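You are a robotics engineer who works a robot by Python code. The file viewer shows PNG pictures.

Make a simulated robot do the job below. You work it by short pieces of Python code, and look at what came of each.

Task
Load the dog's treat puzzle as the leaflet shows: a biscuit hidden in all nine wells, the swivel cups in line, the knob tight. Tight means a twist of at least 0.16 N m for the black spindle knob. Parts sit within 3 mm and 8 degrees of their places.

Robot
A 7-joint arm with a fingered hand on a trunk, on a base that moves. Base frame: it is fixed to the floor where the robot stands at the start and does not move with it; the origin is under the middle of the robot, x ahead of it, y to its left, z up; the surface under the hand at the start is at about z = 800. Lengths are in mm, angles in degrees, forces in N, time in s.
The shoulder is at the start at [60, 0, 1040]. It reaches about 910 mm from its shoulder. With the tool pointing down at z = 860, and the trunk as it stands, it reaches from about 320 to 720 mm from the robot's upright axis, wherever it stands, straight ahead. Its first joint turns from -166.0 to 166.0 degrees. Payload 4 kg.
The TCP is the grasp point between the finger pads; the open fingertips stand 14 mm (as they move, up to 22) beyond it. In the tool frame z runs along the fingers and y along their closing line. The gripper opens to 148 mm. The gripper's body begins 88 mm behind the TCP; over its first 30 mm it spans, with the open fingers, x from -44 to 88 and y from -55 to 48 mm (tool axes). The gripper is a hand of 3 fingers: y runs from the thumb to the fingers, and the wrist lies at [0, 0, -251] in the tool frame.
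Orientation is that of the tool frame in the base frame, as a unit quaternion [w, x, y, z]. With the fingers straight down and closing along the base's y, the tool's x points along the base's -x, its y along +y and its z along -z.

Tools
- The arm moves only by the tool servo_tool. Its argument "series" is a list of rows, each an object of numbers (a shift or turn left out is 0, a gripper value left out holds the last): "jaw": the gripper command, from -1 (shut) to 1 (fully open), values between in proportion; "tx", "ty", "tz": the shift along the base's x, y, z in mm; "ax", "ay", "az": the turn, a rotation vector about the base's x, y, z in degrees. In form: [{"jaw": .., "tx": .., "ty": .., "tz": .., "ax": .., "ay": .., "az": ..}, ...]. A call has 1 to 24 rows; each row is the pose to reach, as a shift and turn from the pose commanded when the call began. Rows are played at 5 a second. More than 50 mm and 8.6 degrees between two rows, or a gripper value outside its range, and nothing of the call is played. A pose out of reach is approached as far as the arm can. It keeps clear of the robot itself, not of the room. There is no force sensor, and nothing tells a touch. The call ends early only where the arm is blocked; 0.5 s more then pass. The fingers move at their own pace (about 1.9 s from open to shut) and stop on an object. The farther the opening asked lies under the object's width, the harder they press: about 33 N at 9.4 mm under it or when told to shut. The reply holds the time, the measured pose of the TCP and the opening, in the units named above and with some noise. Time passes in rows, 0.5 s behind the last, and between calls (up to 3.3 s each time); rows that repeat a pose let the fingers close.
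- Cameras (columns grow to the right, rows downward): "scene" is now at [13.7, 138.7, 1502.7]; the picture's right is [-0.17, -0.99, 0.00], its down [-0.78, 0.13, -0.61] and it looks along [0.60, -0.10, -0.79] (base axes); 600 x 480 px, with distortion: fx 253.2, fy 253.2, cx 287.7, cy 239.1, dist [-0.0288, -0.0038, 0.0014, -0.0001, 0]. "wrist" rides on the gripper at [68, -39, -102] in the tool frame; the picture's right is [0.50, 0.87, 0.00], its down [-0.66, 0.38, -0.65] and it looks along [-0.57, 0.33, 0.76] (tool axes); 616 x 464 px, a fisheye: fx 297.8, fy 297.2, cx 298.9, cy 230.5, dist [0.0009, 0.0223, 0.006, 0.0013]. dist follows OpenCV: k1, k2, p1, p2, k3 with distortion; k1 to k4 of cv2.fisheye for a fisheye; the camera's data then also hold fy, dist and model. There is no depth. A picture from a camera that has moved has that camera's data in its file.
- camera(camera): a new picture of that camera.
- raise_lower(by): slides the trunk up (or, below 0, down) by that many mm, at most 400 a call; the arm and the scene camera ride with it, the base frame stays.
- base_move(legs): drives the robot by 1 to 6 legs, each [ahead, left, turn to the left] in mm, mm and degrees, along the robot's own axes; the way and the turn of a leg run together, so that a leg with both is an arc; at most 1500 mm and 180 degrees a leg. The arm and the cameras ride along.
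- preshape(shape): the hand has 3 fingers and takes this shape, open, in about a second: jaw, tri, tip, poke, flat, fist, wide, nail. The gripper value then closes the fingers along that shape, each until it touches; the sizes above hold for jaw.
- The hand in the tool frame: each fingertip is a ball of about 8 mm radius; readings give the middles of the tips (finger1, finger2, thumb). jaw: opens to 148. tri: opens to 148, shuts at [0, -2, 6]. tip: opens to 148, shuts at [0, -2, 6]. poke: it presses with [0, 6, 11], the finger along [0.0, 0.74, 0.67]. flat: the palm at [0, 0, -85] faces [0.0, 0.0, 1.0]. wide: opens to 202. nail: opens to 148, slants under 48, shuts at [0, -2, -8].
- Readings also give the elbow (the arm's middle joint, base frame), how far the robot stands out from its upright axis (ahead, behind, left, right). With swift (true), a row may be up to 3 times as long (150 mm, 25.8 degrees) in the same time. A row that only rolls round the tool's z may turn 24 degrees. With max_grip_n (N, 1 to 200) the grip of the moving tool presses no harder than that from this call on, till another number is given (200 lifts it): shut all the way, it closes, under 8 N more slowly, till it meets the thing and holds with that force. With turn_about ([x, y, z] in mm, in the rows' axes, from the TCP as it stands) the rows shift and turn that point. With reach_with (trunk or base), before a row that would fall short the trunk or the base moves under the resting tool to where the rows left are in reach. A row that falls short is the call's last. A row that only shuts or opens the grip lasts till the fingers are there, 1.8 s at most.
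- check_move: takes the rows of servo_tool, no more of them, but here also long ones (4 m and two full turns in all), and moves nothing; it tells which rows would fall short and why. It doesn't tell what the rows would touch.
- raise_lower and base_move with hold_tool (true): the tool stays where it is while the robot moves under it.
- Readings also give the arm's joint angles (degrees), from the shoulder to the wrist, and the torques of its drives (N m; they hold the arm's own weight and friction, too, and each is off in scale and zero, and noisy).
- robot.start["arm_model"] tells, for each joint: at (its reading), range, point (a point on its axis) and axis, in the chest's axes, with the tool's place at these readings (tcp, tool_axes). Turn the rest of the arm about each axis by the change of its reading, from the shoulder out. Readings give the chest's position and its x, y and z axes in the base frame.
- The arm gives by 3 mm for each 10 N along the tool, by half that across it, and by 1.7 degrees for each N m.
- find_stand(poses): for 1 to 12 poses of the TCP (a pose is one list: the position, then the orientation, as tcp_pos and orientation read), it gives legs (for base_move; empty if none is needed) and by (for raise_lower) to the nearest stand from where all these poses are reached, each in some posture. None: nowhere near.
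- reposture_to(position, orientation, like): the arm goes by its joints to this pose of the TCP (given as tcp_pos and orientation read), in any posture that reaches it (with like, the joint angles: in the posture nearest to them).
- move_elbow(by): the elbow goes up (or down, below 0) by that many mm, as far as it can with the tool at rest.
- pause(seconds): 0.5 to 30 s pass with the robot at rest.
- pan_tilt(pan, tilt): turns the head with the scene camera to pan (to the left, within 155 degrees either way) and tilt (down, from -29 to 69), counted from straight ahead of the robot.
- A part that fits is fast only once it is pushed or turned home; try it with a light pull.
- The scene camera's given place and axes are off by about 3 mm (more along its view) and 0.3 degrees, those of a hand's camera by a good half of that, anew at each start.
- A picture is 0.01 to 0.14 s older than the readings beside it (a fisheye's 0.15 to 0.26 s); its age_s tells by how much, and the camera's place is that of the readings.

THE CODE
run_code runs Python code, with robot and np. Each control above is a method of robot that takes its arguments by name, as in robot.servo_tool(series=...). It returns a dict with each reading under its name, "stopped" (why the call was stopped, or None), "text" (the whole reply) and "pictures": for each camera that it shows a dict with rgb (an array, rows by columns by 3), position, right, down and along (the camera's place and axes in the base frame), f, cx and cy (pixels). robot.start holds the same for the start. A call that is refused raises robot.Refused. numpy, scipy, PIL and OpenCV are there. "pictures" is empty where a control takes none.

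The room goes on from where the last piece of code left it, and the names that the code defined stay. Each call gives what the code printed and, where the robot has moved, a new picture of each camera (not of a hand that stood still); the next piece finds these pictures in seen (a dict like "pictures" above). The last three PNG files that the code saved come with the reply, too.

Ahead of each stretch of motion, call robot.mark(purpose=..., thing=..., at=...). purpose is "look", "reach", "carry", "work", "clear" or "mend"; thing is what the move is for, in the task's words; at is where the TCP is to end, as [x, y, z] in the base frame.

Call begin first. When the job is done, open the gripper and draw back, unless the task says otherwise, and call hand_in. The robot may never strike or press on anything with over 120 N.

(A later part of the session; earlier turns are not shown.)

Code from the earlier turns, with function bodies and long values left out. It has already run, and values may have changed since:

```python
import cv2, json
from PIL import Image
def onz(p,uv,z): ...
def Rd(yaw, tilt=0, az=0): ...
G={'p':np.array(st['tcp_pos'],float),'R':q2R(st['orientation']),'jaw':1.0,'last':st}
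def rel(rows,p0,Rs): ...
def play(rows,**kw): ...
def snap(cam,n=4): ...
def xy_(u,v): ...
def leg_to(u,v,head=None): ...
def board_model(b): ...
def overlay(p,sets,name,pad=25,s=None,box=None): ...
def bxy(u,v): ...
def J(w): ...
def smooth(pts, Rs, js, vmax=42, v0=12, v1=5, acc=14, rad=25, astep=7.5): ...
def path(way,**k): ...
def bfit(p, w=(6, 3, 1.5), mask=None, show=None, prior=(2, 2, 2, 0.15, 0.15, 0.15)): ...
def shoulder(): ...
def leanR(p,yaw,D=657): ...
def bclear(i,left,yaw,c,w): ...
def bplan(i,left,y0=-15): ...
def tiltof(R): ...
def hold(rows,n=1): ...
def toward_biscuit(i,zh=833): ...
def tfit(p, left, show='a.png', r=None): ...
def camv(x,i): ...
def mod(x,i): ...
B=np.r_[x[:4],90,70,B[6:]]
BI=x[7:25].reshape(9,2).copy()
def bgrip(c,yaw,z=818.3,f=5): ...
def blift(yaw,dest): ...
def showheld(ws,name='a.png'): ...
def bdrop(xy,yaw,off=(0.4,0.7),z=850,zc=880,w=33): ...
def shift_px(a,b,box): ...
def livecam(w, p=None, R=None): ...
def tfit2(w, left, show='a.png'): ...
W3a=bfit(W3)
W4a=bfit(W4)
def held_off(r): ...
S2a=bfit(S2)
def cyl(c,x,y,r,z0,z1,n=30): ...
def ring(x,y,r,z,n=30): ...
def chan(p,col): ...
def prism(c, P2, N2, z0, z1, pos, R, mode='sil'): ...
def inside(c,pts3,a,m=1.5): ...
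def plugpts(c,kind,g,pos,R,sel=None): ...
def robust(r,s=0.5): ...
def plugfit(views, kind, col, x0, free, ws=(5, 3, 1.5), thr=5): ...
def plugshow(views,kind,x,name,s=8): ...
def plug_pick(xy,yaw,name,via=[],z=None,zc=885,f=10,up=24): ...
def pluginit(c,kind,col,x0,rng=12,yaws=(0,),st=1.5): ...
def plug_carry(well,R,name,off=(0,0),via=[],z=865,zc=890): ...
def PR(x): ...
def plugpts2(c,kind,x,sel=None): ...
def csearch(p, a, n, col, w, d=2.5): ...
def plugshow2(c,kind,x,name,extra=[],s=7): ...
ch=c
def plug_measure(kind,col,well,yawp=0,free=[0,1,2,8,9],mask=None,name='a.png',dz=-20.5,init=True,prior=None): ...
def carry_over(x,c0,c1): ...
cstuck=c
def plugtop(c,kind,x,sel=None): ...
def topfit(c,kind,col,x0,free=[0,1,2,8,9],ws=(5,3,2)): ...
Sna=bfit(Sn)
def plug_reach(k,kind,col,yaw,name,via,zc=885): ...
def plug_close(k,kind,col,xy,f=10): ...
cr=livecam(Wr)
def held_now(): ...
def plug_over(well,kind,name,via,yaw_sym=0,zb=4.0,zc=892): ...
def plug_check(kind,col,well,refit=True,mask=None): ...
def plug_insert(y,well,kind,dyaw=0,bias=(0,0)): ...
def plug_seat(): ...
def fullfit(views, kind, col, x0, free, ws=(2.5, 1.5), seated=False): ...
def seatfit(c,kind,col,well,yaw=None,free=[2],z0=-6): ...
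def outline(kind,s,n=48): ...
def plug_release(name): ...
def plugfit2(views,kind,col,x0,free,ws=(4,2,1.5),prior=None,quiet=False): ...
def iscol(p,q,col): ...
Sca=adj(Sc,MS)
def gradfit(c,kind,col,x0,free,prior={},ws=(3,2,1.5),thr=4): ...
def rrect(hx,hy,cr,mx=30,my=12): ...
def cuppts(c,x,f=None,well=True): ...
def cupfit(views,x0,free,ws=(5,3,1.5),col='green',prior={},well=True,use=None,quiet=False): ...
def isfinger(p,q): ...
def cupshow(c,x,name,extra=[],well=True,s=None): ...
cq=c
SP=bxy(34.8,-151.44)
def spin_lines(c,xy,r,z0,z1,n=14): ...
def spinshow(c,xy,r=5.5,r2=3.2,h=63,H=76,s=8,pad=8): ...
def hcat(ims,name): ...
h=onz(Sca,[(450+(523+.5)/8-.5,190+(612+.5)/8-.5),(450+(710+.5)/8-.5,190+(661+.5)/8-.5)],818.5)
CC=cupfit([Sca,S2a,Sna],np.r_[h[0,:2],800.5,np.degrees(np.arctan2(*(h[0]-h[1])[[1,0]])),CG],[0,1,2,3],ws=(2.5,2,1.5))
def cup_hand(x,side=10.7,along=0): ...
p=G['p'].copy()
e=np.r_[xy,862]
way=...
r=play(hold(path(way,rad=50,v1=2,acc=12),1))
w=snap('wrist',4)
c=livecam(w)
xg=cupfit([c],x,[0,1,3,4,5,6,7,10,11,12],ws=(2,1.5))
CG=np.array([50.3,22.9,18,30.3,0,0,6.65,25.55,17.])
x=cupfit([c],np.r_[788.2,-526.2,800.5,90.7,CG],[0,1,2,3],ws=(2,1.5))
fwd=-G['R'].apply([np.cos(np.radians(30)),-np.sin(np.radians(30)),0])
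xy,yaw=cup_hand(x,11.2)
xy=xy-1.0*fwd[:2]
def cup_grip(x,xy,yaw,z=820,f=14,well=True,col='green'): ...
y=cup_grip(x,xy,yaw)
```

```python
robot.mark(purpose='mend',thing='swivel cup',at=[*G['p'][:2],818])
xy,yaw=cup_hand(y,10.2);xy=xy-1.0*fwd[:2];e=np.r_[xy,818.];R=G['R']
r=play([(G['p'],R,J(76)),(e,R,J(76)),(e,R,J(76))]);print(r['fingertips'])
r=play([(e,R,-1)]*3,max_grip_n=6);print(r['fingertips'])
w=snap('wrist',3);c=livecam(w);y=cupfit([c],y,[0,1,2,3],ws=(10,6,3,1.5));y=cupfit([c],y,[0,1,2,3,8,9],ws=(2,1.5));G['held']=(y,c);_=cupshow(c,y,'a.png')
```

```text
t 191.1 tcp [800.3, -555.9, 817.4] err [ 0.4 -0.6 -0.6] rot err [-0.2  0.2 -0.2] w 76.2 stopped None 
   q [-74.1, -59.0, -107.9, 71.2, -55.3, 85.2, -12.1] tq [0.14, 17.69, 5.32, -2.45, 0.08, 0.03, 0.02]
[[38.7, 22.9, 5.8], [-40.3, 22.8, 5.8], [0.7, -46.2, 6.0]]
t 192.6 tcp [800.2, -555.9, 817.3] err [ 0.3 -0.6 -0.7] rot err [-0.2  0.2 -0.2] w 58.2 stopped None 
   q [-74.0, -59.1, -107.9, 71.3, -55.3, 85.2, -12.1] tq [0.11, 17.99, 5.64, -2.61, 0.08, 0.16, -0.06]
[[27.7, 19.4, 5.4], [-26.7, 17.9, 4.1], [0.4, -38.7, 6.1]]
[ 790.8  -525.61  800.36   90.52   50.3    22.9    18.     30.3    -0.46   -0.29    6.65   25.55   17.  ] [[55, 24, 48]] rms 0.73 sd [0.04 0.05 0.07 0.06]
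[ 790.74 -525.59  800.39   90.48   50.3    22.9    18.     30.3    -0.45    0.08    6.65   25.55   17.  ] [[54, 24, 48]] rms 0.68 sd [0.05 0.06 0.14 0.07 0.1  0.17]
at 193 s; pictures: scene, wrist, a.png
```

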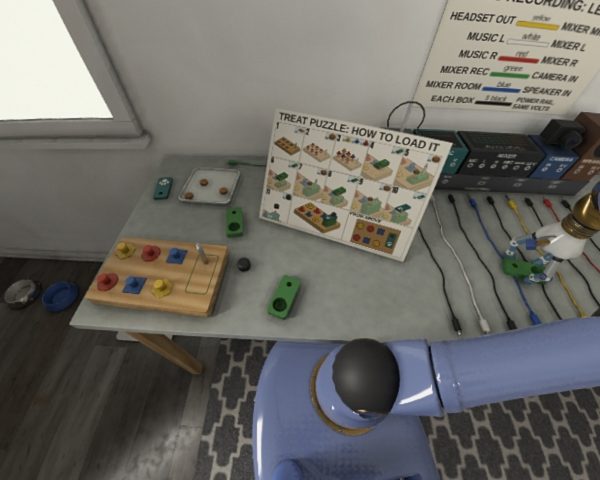

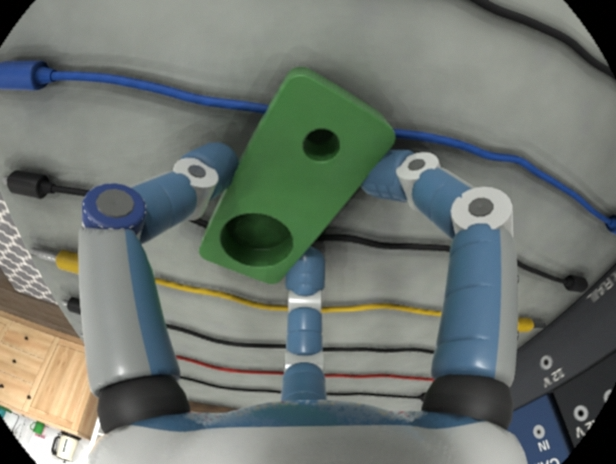

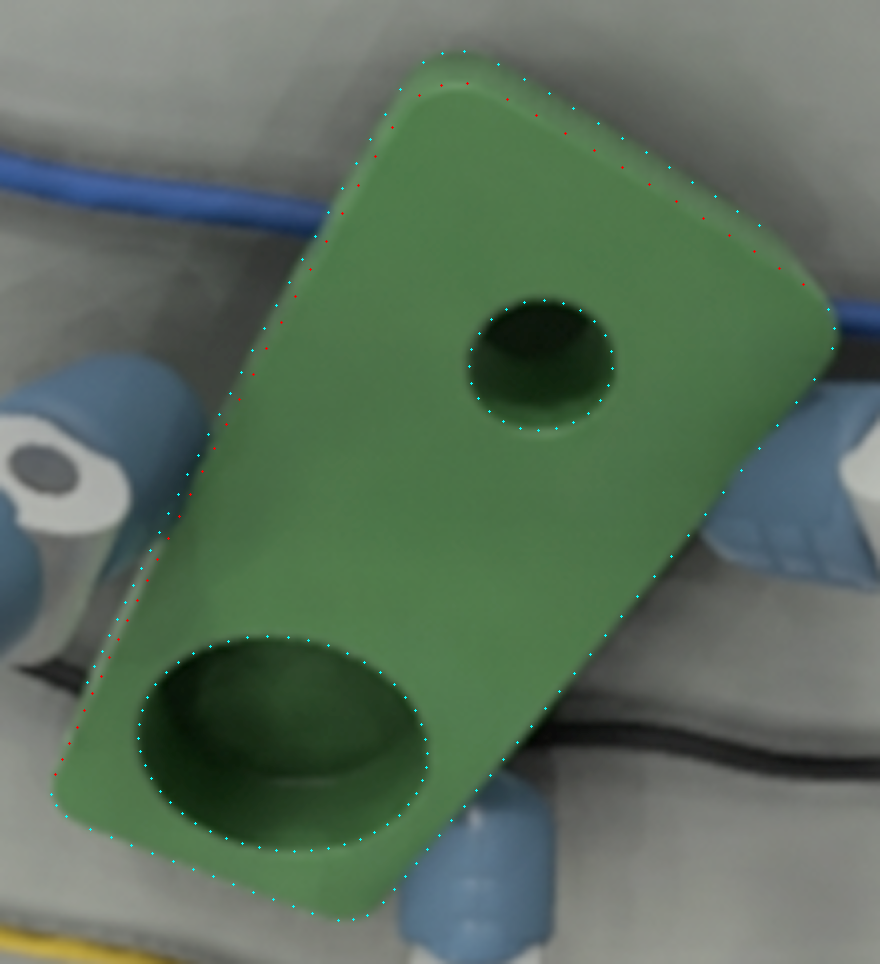

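```python
robot.mark(purpose='carry',thing='swivel cup',at=[*SP,852])
p=G['p'].copy();R=G['R']
r=play([(p+[0,0,h],R,-1) for h in(3,9,18,28,36)]);print(r['fingertips'])
w=snap('wrist',3);c=livecam(w);y=cupfit([c],held_now(),[0,1,2,3],ws=(8,4,1.5));y=cupfit([c],y,[0,1,2,3,8,9],ws=(2,1.5));G['held']=(y,c);_=cupshow(c,y,'a.png');print(y[:3]-G['p'])
```

```text
t 194.1 tcp [799.8, -557.1, 853.8] err [-0.1 -1.8 -0.2] rot err [-0.2  0.2 -0.2] w 57.4 stopped None 
   q [-74.9, -56.9, -106.6, 67.4, -53.7, 89.3, -13.7] tq [-0.24, 17.77, 5.2, -2.66, 0.02, 0.09, -0.02]
[[29.2, 16.9, 5.4], [-27.7, 16.9, 5.1], [-0.1, -40.0, 6.3]]
[ 789.28 -525.53  836.12   90.34   50.3    22.9    18.     30.3    -0.45    0.08    6.65   25.55   17.  ] [[63, 17, 48]] rms 0.9 sd [0.05 0.05 0.07 0.06]
[ 789.43 -525.56  836.03   90.54   50.3    22.9    18.     30.3    -0.46   -0.93    6.65   25.55   17.  ] [[72, 19, 48]] rms 0.95 sd [0.07 0.06 0.13 0.07 0.1  0.19]
[-10.42  29.78 -17.97]
at 194 s; pictures: scene, wrist, a.png
```

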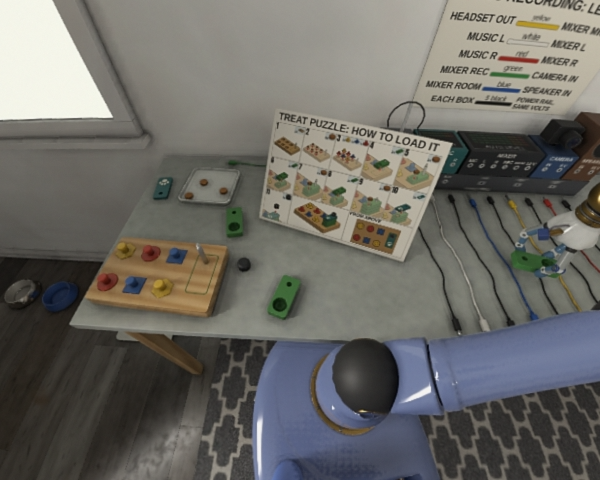

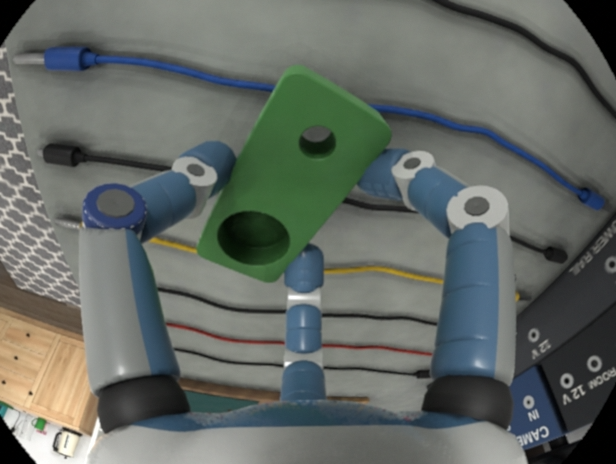

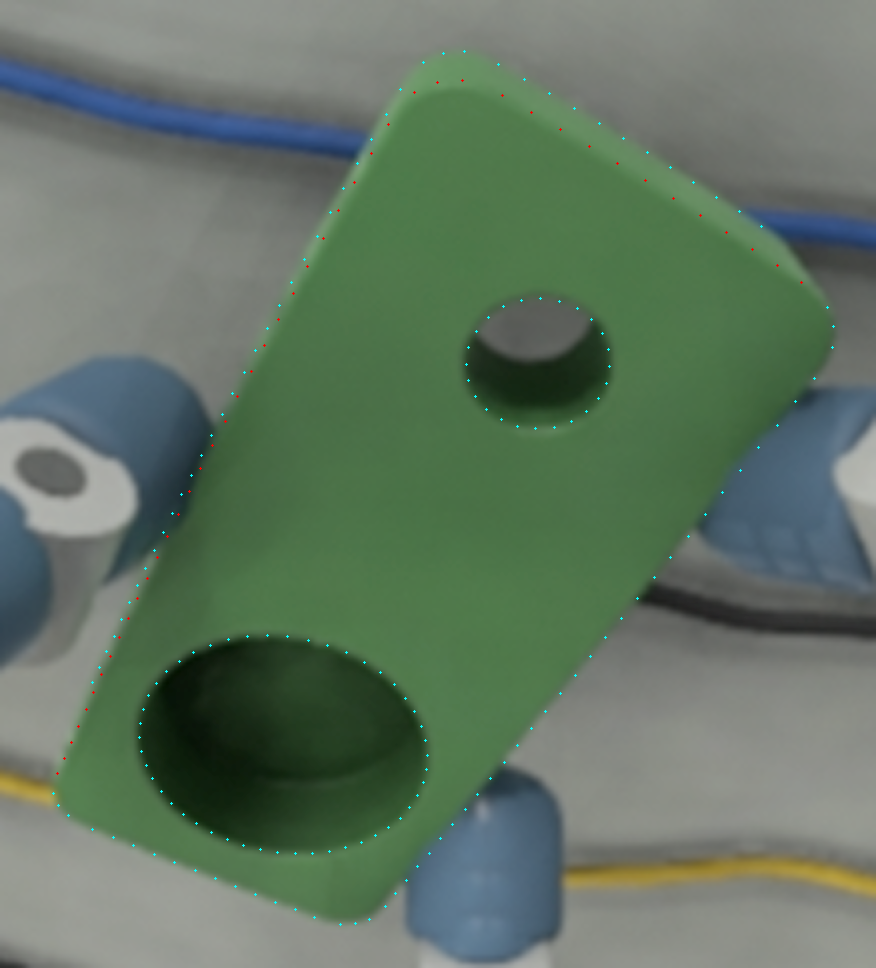

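```python
def yaw_now(): return np.degrees(np.arctan2(*(-G['R'].apply([1,0,0]))[[1,0]]))
def cup_over(via,name,zend,zb=80.5,wrap=0):
    x=held_now();dy=(B[3]-x[3]+180)%360-180+wrap;y0=yaw_now();R=Rd(y0+dy)
    off=(R*G['R'].inv()).apply(x[:3]-G['p']);q=np.r_[SP,B[2]+zb]-off
    robot.mark(purpose='carry',thing=name,at=[q[0],q[1],zend]);print('yaw',y0,'->',y0+dy)
    way=[(v,Rd(y0+dy*(i+1)/(len(via)+1))) for i,v in enumerate(via)];d=q[:2]-np.array(way[-1][0])[:2];d/=np.linalg.norm(d)
    way+=[(np.r_[q[:2]-d*12,q[2]+20],R),(q,R)]
    return play(hold(path(way,rad=35,v0=8,v1=1.5,acc=11),2))
def cup_check(well=True,col='green',mask=None,refit=True,w=None):
    w=w or snap('wrist',4);c=bfit(w,w=(8,4,1.5),mask=mask);lag=c['position']-livecam(w)['position']
    x=carry_over(*G['held'],c);print('carried',x[:2]-SP,round(x[2]-B[2],1),'yaw',round((x[3]-B[3]+180)%360-180,1),x[8:10],'hand off',lag)
    if refit:
        x=cupfit([c],x,[0,1,2,3,8,9],ws=(4,2,1.5),well=well,col=col,quiet=True);print('refit  ',x[:2]-SP,round(x[2]-B[2],1),'yaw',round((x[3]-B[3]+180)%360-180,1),x[8:10],G['obs'][0][2].sum());G['held']=(x,c)
    overlay(c,[(cuppts(c,x,well=well)[0],(0,255,255)),(board_model(B)[0],(255,255,0)),(ring(*SP,3.5,B[2]+76,16),(255,0,0)),(ring(*SP,5.5,B[2]+63,16),(255,0,255))],'a.png',box=(60,0,460,320),s=3)
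    return x,c
r=cup_over([[720,-440,915],[620,-200,945],[545,60,955]],'swivel cup',852);print(r['elbow'],r['fingertips'])
x,c=cup_check()
```

```text
yaw -89.28902763999233 -> -166.1647889112515
t 200.0 tcp [495.2, 202.2, 932.7] err [-0.1 -0.9 -0.2] rot err [-0.3  0.2 -0.1] w 57.4 stopped None 
   q [-34.1, 7.8, 11.4, 98.6, -1.4, 74.1, 151.8] tq [-0.02, -11.55, -0.14, -4.42, 0.04, 0.0, -0.07]
[416.3, -105.6, 1235.8] [[29.2, 16.9, 5.4], [-27.7, 16.9, 5.1], [-0.1, -40.0, 6.3]]
board fit n 87 med 0.3 shift [3.15 4.86 1.13] turn [ 0.01 -0.1   0.05]
carried [1.51 2.06] 81.1 yaw -0.1 [-1.42  0.39] hand off [1.89 2.89 0.26]
refit   [1.57 2.11] 81.1 yaw -0.3 [-1.23  0.68] 113
at 200 s; pictures: scene, wrist, a.png
```

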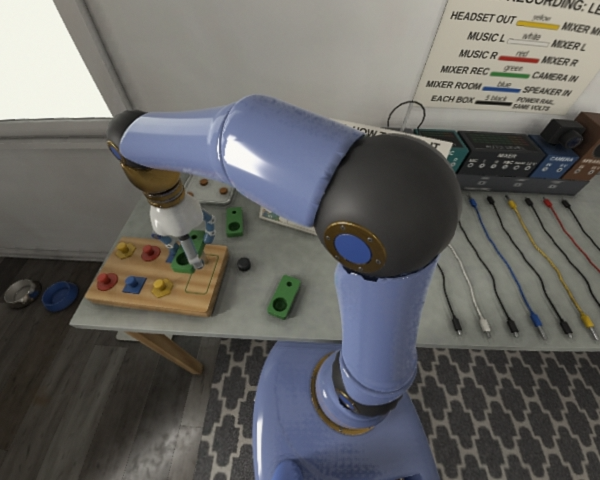

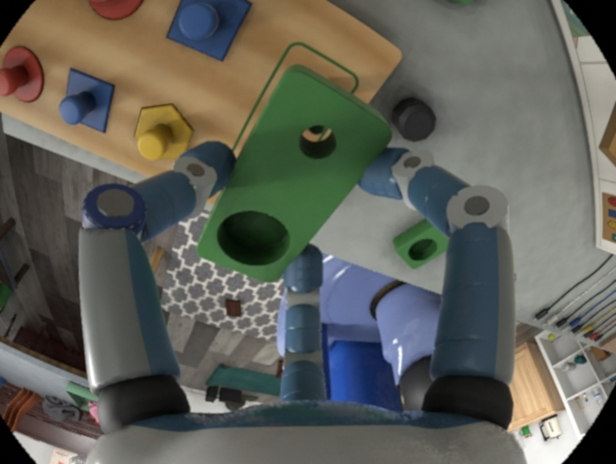

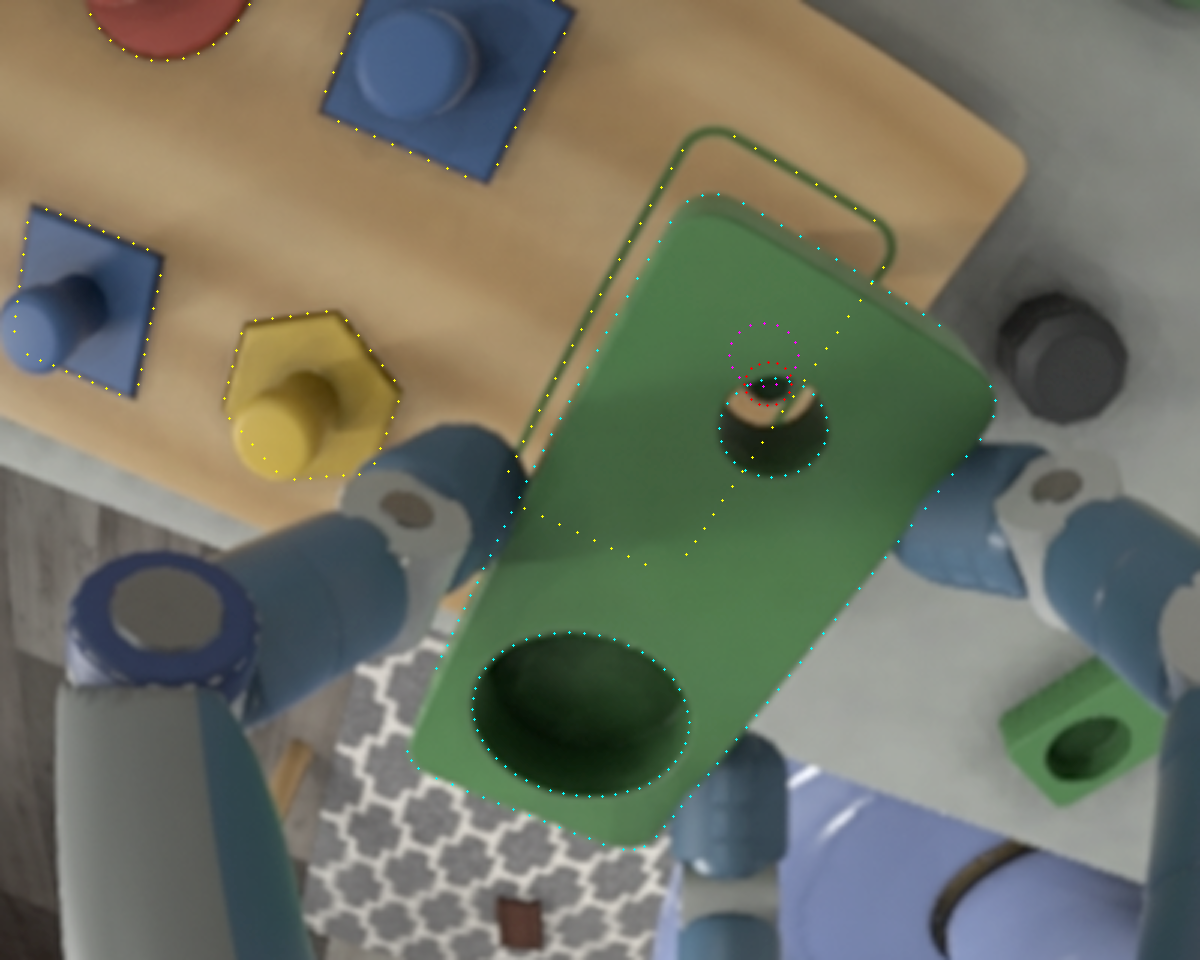

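```python
def cup_step(x,zb,fix=True,n=1):
    d=np.r_[SP-x[:2],0] if fix else np.zeros(3);p=G['p']+d;e=p+[0,0,zb-(x[2]-B[2])];R=G['R']
    rows=([(p-[0,0,1],R,-1)] if np.linalg.norm(d)>1 else [])+smooth([p-[0,0,1],e],[R,R],[-1,-1],v0=4,v1=2,acc=4,vmax=14)
    return play(hold(rows,n))
r=cup_step(x,66.5);x,c=cup_check()
```

```text
t 201.4 tcp [494.3, 200.6, 919.1] err [ 0.6 -0.4  0.8] rot err [-0.2  0.3 -0.1] w 57.4 stopped None 
   q [-34.2, 8.0, 11.4, 101.0, -1.5, 71.5, 152.0] tq [-0.24, -11.31, 0.14, -4.61, 0.04, 0.0, -0.01]
board fit n 76 med 0.18 shift [1.81 3.89 0.22] turn [ 0.02 -0.08  0.03]
carried [ 0.11 -0.03] 67.1 yaw -0.3 [-1.22  0.63] hand off [1.92 2.84 0.88]
refit   [ 0.08 -0.06] 67.0 yaw -0.3 [-1.21  0.68] 114
at 201 s; pictures: scene, wrist, a.png
```

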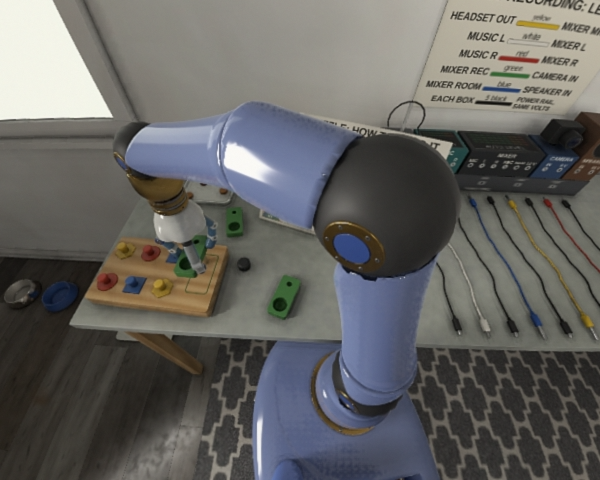

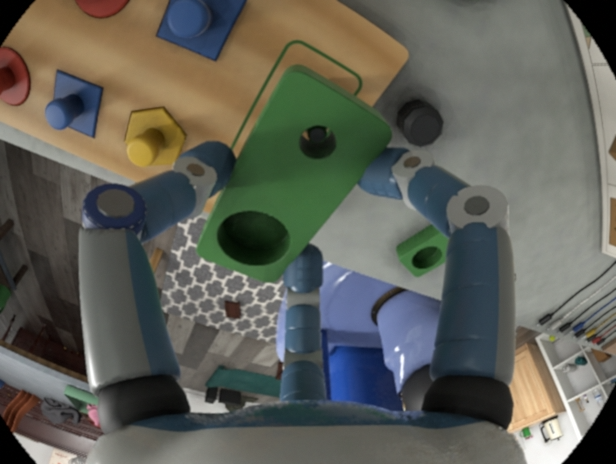

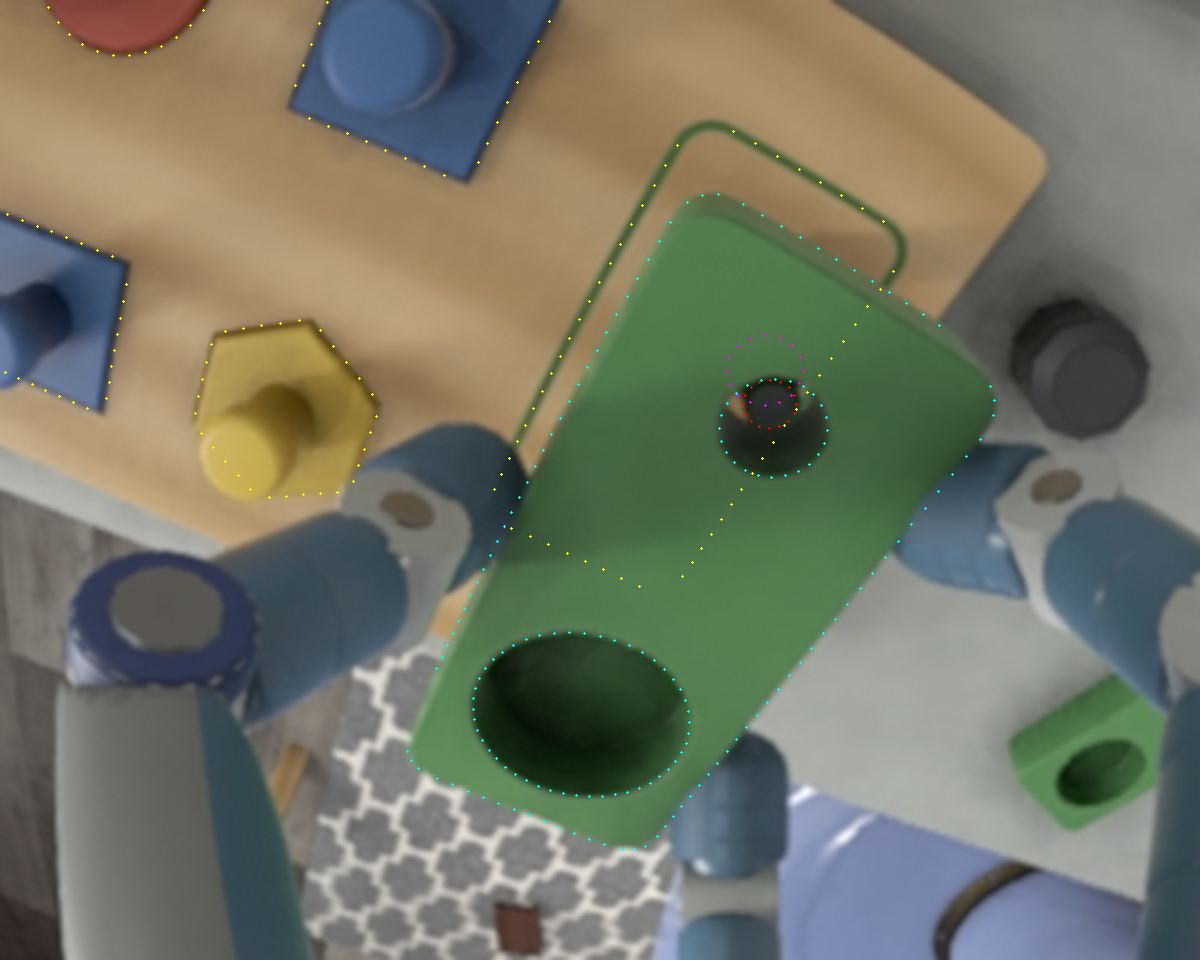

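```python
r=cup_step(x,56,n=0);x,c=cup_check();print(r['fingertips'])
ok=abs(x[2]-B[2]-56)<3 and np.abs(x[8:10]).max()<3
if ok:
    x[2]=B[2]+56.3
    r=cup_step(x,0.3,fix=False,n=1);x,c=cup_check();print(r['fingertips'])
```

```text
t 202.5 tcp [493.6, 200.1, 907.6] err [-0.  -1.   0.4] rot err [-0.4  0.2 -0.3] w 57.4 stopped None 
   q [-34.3, 8.5, 11.4, 102.4, -1.6, 69.6, 152.1] tq [-0.13, -11.15, 0.06, -4.39, 0.08, -0.16, 0.0]
board fit n 66 med 0.13 shift [0.06 4.59 1.99] turn [ 0.04  0.02 -0.06]
carried [-0.1  0.4] 55.8 yaw -0.3 [-1.18  0.75] hand off [1.96 3.18 0.68]
refit   [-0.14  0.17] 55.7 yaw -0.7 [-0.63  1.03] 111
[[29.2, 16.9, 5.4], [-27.7, 16.9, 5.1], [-0.1, -40.0, 6.3]]
t 204.1 tcp [493.2, 199.7, 851.7] err [-0.4 -1.4  0.5] rot err [-0.4  0.2 -0.3] w 57.3 stopped None 
   q [-34.5, 11.5, 11.2, 108.9, -2.4, 60.1, 152.7] tq [0.01, -11.93, -0.24, -3.81, 0.08, 0.08, -0.04]
board fit n 39 med 0.2 shift [1.08 3.93 2.19] turn [ 0.04 -0.13 -0.26]
carried [ 0.33 -0.47] 1.0 yaw -1.0 [-0.57  0.78] hand off [2.07 2.32 1.58]
refit   [ 0.3  -0.49] 0.6 yaw -1.0 [-0.5   0.57] 77
[[29.9, 16.9, 6.1], [-27.8, 17.1, 5.4], [-0.1, -40.0, 6.3]]
at 204 s; pictures: scene, wrist, a.png
```

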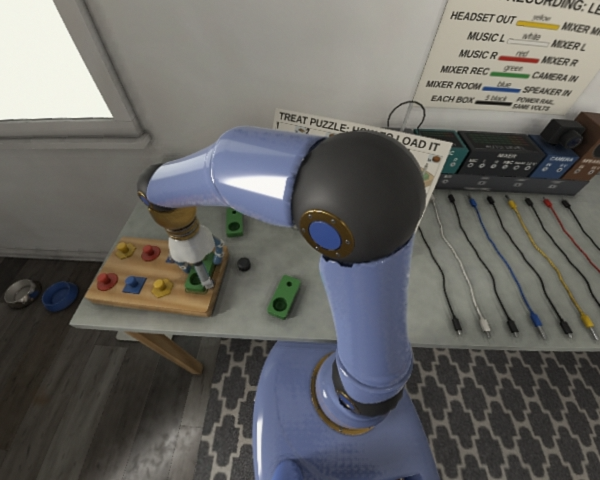

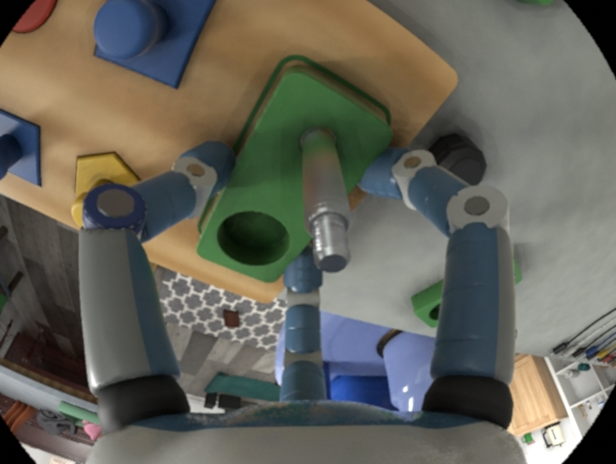

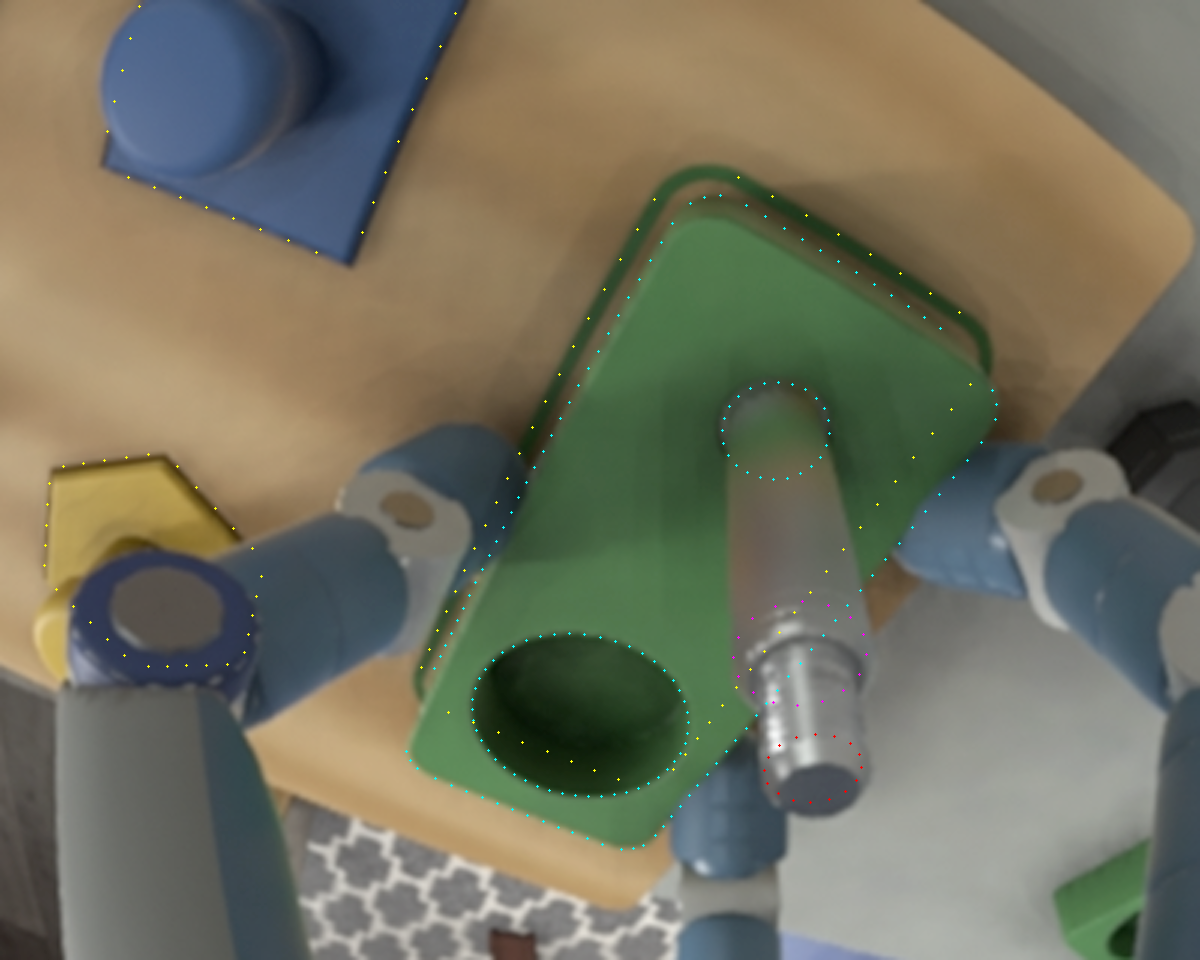

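```python
from PIL import Image
s=snap('scene',4);w=snap('wrist',4)
Image.fromarray(s['rgb']).resize((1200,960),Image.LANCZOS).save('s.png')
x,c=cup_check(w=w)
Image.fromarray(w['rgb']).resize((1232,928),Image.LANCZOS).save('w.png')
```

```text
board fit n 39 med 0.17 shift [1.07 3.91 2.2 ] turn [ 0.04 -0.13 -0.27]
carried [ 0.29 -0.5 ] 0.6 yaw -1.0 [-0.5   0.57] hand off [2.06 2.3  1.59]
refit   [ 0.33 -0.5 ] 0.7 yaw -1.1 [-0.44  0.5 ] 79
at 204 s; pictures: s.png, a.png, w.png
```

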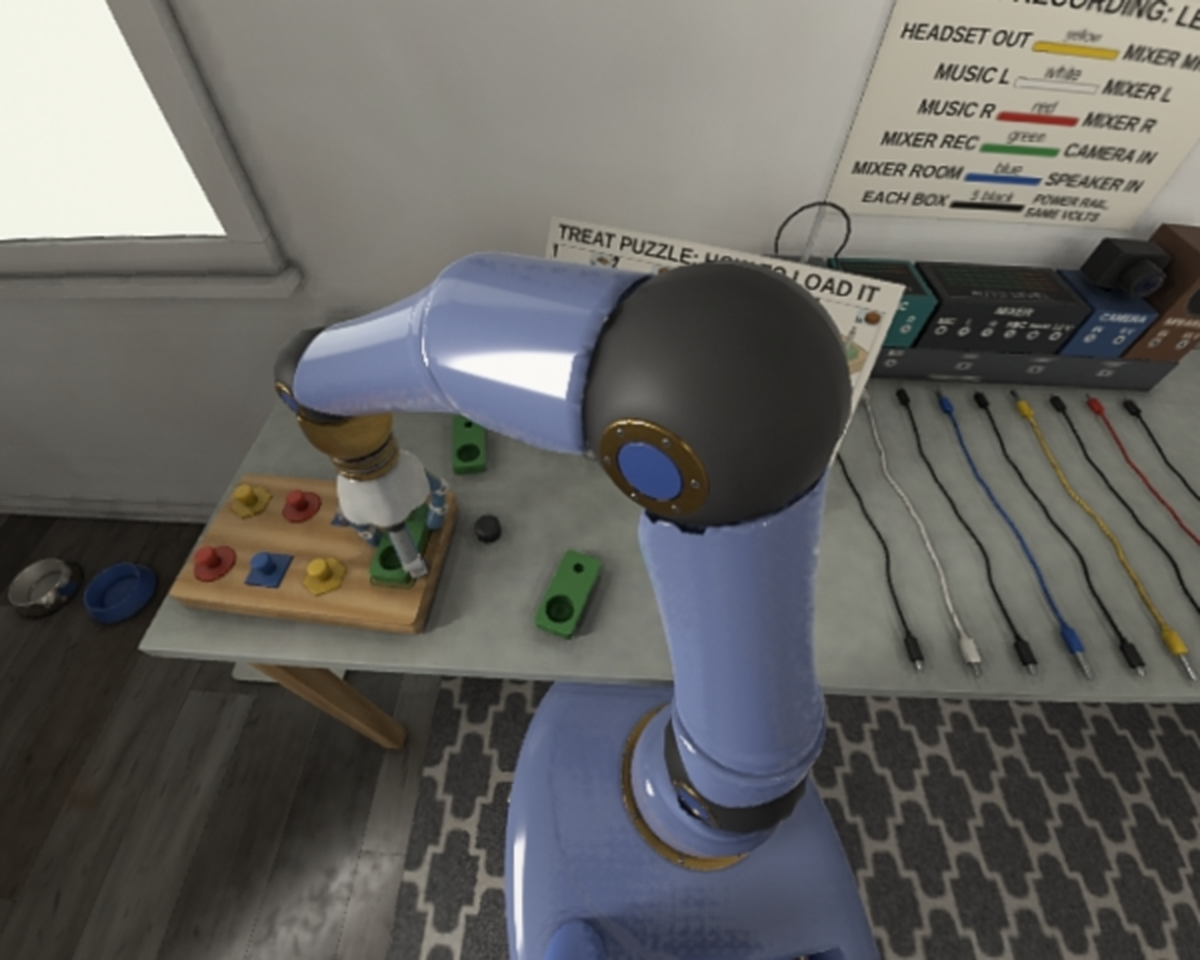

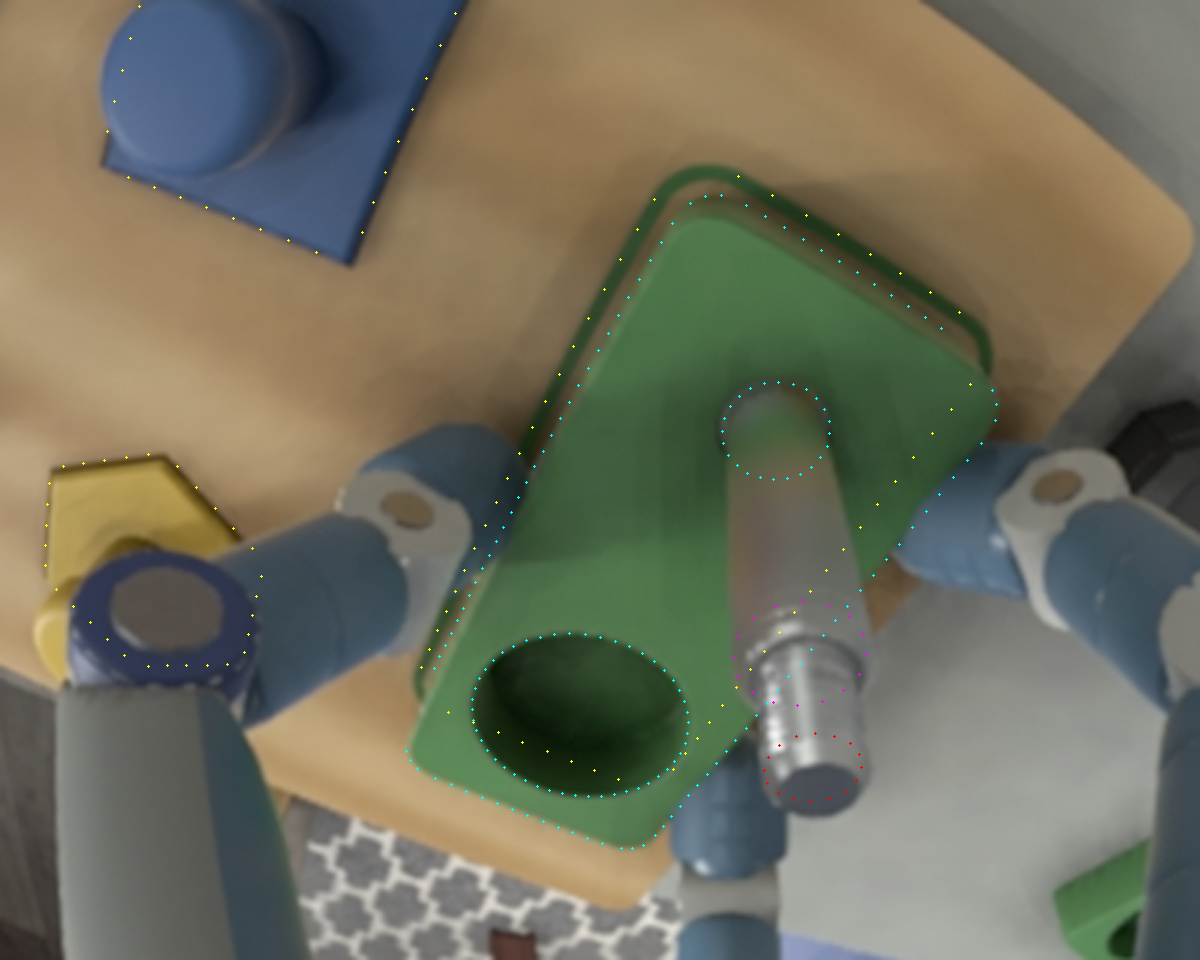

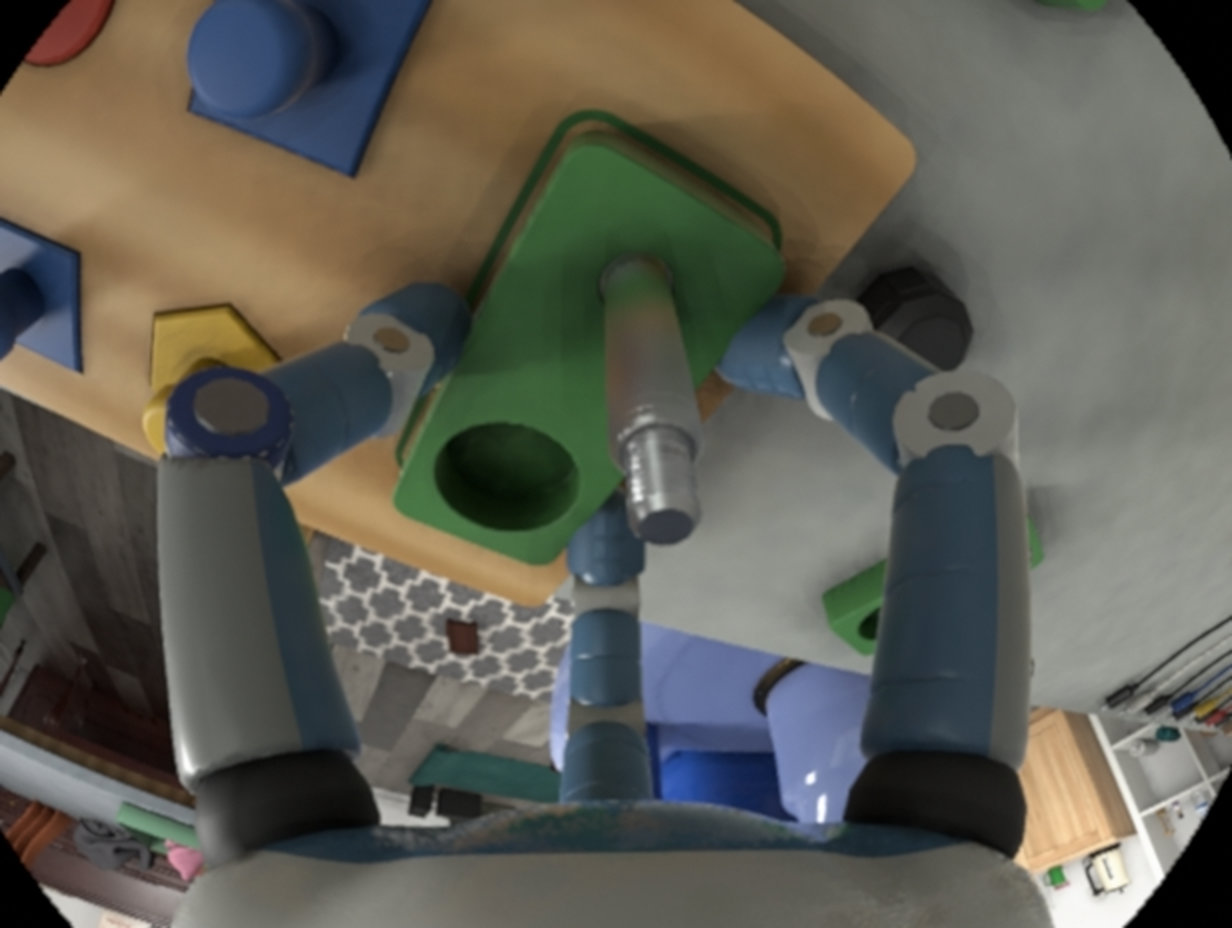

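```python
for j in robot.start['arm_model']['joints'] if 'joints' in robot.start['arm_model'] else robot.start['arm_model'].items(): print(j)
cur=np.array(G['last']['robot x, y, heading'][:2])
CW=SP-55.85*np.array([np.cos(np.radians(B[3])),np.sin(np.radians(B[3]))]);print(CW)
poses={'drop1':(np.r_[CW,868],-196.3),'drop1b':(np.r_[CW,868],-76.3),'cup':(np.r_[493.6,201.1,869],-166.3),'cupB':(np.r_[513,0,818],-182.4),'cupA':(np.r_[690,221,818],-152.5),'knob':(np.r_[560.7,137.4,818],0),'b4':(np.r_[BI[4],818],-135),'lid':(np.r_[742,540,815],-155),'spin':(np.r_[SP,915],0)}
for v in (25,-10,-40):
    D=np.r_[xy_(250,v)-cur,0];print('v',v,'shoulder',shoulder()+D)
    for k,(p,yw) in poses.items():
        r=robot.check_move(series=rel([(p-D,Rd(yw),1)],G['p'],G['R']));print('  ',k,round(np.linalg.norm(p+[0,0,251]-shoulder()-D)),r['text'].replace('\n',' | ')[:230])
```

```text
('at', [-26.77, -2.54, 4.69, 100.06, 0.2, 82.47, -58.55])
('range', [[-164.0, 164.0], [-84.0, 118.0], [-147.0, 147.0], [2.0, 147.0], [-164.0, 164.0], [-115.0, 115.0], [-172.0, 172.0]])
('point', [[60.0, -0.1, -167.5], [60.0, -0.1, -5.6], [56.0, -2.1, 95.3], [77.8, 12.2, 332.3], [169.3, 68.3, 354.9], [355.3, 182.0, 326.2], [355.4, 182.0, 256.2]])
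('axis', [[0.0, 0.0001, -1.0], [-0.4505, 0.8928, 0.0001], [-0.0396, -0.0201, 0.999], [-0.5219, 0.853, -0.0035], [0.8459, 0.517, -0.1308], [-0.5215, 0.8532, -0.0001], [0.0002, 0.0, -1.0]])
('slides', [False, False, False, False, False, False, False])
('tcp', [355.4, 182.0, 75.5])
('tool_axes', [[-1.0, 0.0002, -0.0002], [0.0002, 1.0, 0.0], [0.0002, 0.0, -1.0]])
[467.65 206.83]
v 25 shoulder [286.01 130.24 905.51]
   drop1 291 every row is in reach | fingertips at the last pose, as now bent (base frame): [[592.0, -132.0, 862.0], [536.0, -115.0, 862.0], [579.0, -68.0, 862.0]]
   drop1b 291 every row is in reach | fingertips at the last pose, as now bent (base frame): [[577.0, -74.0, 862.0], [591.0, -130.0, 862.0], [529.0, -116.0, 862.0]]
   cup 307 every row is in reach | fingertips at the last pose, as now bent (base frame): [[627.0, -122.0, 863.0], [571.0, -136.0, 863.0], [584.0, -74.0, 863.0]]
   cupB 309 every row is in reach | fingertips at the last pose, as now bent (base frame): [[643.0, -332.0, 812.0], [585.0, -330.0, 812.0], [615.0, -274.0, 812.0]]
   cupA 445 every row is in reach | fingertips at the last pose, as now bent (base frame): [[825.0, -94.0, 812.0], [773.0, -121.0, 812.0], [772.0, -57.0, 812.0]]
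   knob 320 every row is in reach | fingertips at the last pose, as now bent (base frame): [[631.0, -159.0, 812.0], [689.0, -159.0, 812.0], [661.0, -216.0, 812.0]]
   b4 616 every row is in reach | fingertips at the last pose, as now bent (base frame): [[943.0, 106.0, 812.0], [902.0, 65.0, 812.0], [881.0, 125.0, 812.0]]
   lid 634 every row is in reach | fingertips at the last pose, as now bent (base frame): [[877.0, 223.0, 809.0], [824.0, 199.0, 809.0], [825.0, 262.0, 809.0]]
   spin 363 every row is in reach | fingertips at the last pose, as now bent (base frame): [[592.0, -77.0, 909.0], [650.0, -77.0, 909.0], [622.0, -134.0, 909.0]]
v -10 shoulder [296.47  96.84 905.51]
   drop1 295 every row is in reach | fingertips at the last pose, as now bent (base frame): [[582.0, -98.0, 862.0], [526.0, -82.0, 862.0], [569.0, -35.0, 862.0]]
   drop1b 295 every row is in reach | fingertips at the last pose, as now bent (base frame): [[567.0, -40.0, 862.0], [581.0, -97.0, 862.0], [519.0, -83.0, 862.0]]
   cup 309 every row is in reach | fingertips at the last pose, as now bent (base frame): [[617.0, -89.0, 863.0], [560.0, -102.0, 863.0], [574.0, -40.0, 863.0]]
   cupB 288 would fall short: row 1 (row 1: joint 4 at its end (1 is at the shoulder); short by 173.0 mm and 6.0 degrees; another posture of the arm reaches the last pose; with reach_with the robot looks for a place from which the rows are in
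   cupA 444 every row is in reach | fingertips at the last pose, as now bent (base frame): [[814.0, -61.0, 812.0], [763.0, -87.0, 812.0], [761.0, -24.0, 812.0]]
   knob 313 every row is in reach | fingertips at the last pose, as now bent (base frame): [[621.0, -126.0, 812.0], [679.0, -126.0, 812.0], [651.0, -183.0, 812.0]]
   b4 623 every row is in reach | fingertips at the last pose, as now bent (base frame): [[932.0, 140.0, 812.0], [891.0, 99.0, 812.0], [871.0, 159.0, 812.0]]
   lid 649 every row is in reach | fingertips at the last pose, as now bent (base frame): [[866.0, 257.0, 809.0], [814.0, 232.0, 809.0], [815.0, 296.0, 809.0]]
   spin 366 every row is in reach | fingertips at the last pose, as now bent (base frame): [[582.0, -43.0, 909.0], [640.0, -43.0, 909.0], [612.0, -100.0, 909.0]]
v -40 shoulder [305.44  68.22 905.51]
   drop1 302 every row is in reach | fingertips at the last pose, as now bent (base frame): [[573.0, -70.0, 862.0], [517.0, -53.0, 862.0], [560.0, -6.0, 862.0]]
   drop1b 302 every row is in reach | fingertips at the last pose, as now bent (base frame): [[558.0, -12.0, 862.0], [572.0, -68.0, 862.0], [510.0, -54.0, 862.0]]
   cup 315 every row is in reach | fingertips at the last pose, as now bent (base frame): [[608.0, -60.0, 863.0], [551.0, -74.0, 863.0], [565.0, -12.0, 863.0]]
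   cupB 273 would fall short: row 1 (row 1: joint 4 at its end (1 is at the shoulder); short by 158.0 mm and 6.0 degrees; another posture of the arm reaches the last pose; with reach_with the robot looks for a place from which the rows are in
   cupA 445 every row is in reach | fingertips at the last pose, as now bent (base frame): [[805.0, -32.0, 812.0], [754.0, -59.0, 812.0], [752.0, 5.0, 812.0]]
   knob 311 every row is in reach | fingertips at the last pose, as now bent (base frame): [[612.0, -97.0, 812.0], [670.0, -97.0, 812.0], [642.0, -154.0, 812.0]]
   b4 631 every row is in reach | fingertips at the last pose, as now bent (base frame): [[924.0, 168.0, 812.0], [883.0, 127.0, 812.0], [862.0, 187.0, 812.0]]
   lid 663 every row is in reach | fingertips at the last pose, as now bent (base frame): [[857.0, 286.0, 809.0], [805.0, 261.0, 809.0], [806.0, 325.0, 809.0]]
   spin 371 every row is in reach | fingertips at the last pose, as now bent (base frame): [[573.0, -15.0, 909.0], [631.0, -15.0, 909.0], [603.0, -72.0, 909.0]]
at 204 s; pictures: scene, wrist
```

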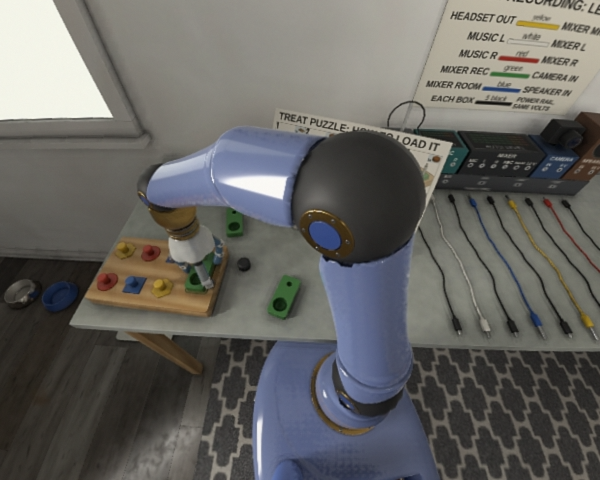

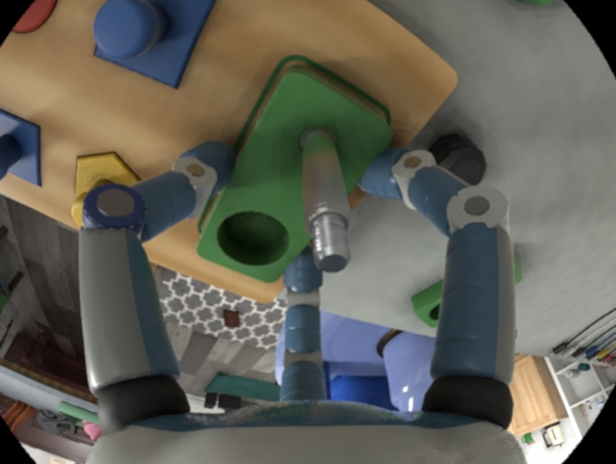

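```python
p=G['p'].copy();R=G['R']
robot.mark(purpose='clear',thing='swivel cup',at=[p[0],p[1],948])
rows=[(p,R,J(74))]+smooth([p,np.r_[p[:2],948]],[R,R],[J(74),J(74)],v0=6,v1=8,acc=12)
r=play(rows)
w=snap('wrist',4);c=bfit(w)
x0=np.r_[SP,B[2],B[3],CG]
x=cupfit([c],x0,[0,1,3],ws=(4,2,1.5));print('cup1',x[:2]-SP,x[3]-B[3]);CUP1=x
overlay(c,[(cuppts(c,x)[0],(0,255,255)),(board_model(B)[0],(255,255,0)),(ring(*SP,3.5,B[2]+77,16),(255,0,0)),(ring(*SP,5.5,B[2]+63,16),(255,0,255))],'a.png',box=(100,0,420,260),s=4)
W_sp1=(w,c)
print(leg_to(241,25))
```

```text
t 206.7 tcp [492.9, 201.0, 948.4] err [-0.7 -0.1  0.4] rot err [-0.1  0.2 -0.2] w 73.6 stopped None 
   q [-34.3, 7.1, 11.3, 96.8, -1.3, 76.4, 151.8] tq [-0.23, -10.54, -0.09, -4.75, 0.03, 0.08, -0.02]
board fit n 89 med 0.32 shift [ 0.85  4.88 -1.23] turn [-0.08 -0.13  0.  ]
[522.19 220.96 834.42  13.74  50.3   22.9   18.    30.3    0.     0.     6.65  25.55  17.  ] [[90, 11, 48]] rms 1.0 sd [0.05 0.08 0.1 ]
cup1 [0.27 0.94] 0.0835088798921646
[60.47096331453912, 323.43099731678114, 0.0]
at 207 s; pictures: scene, wrist, a.png
```

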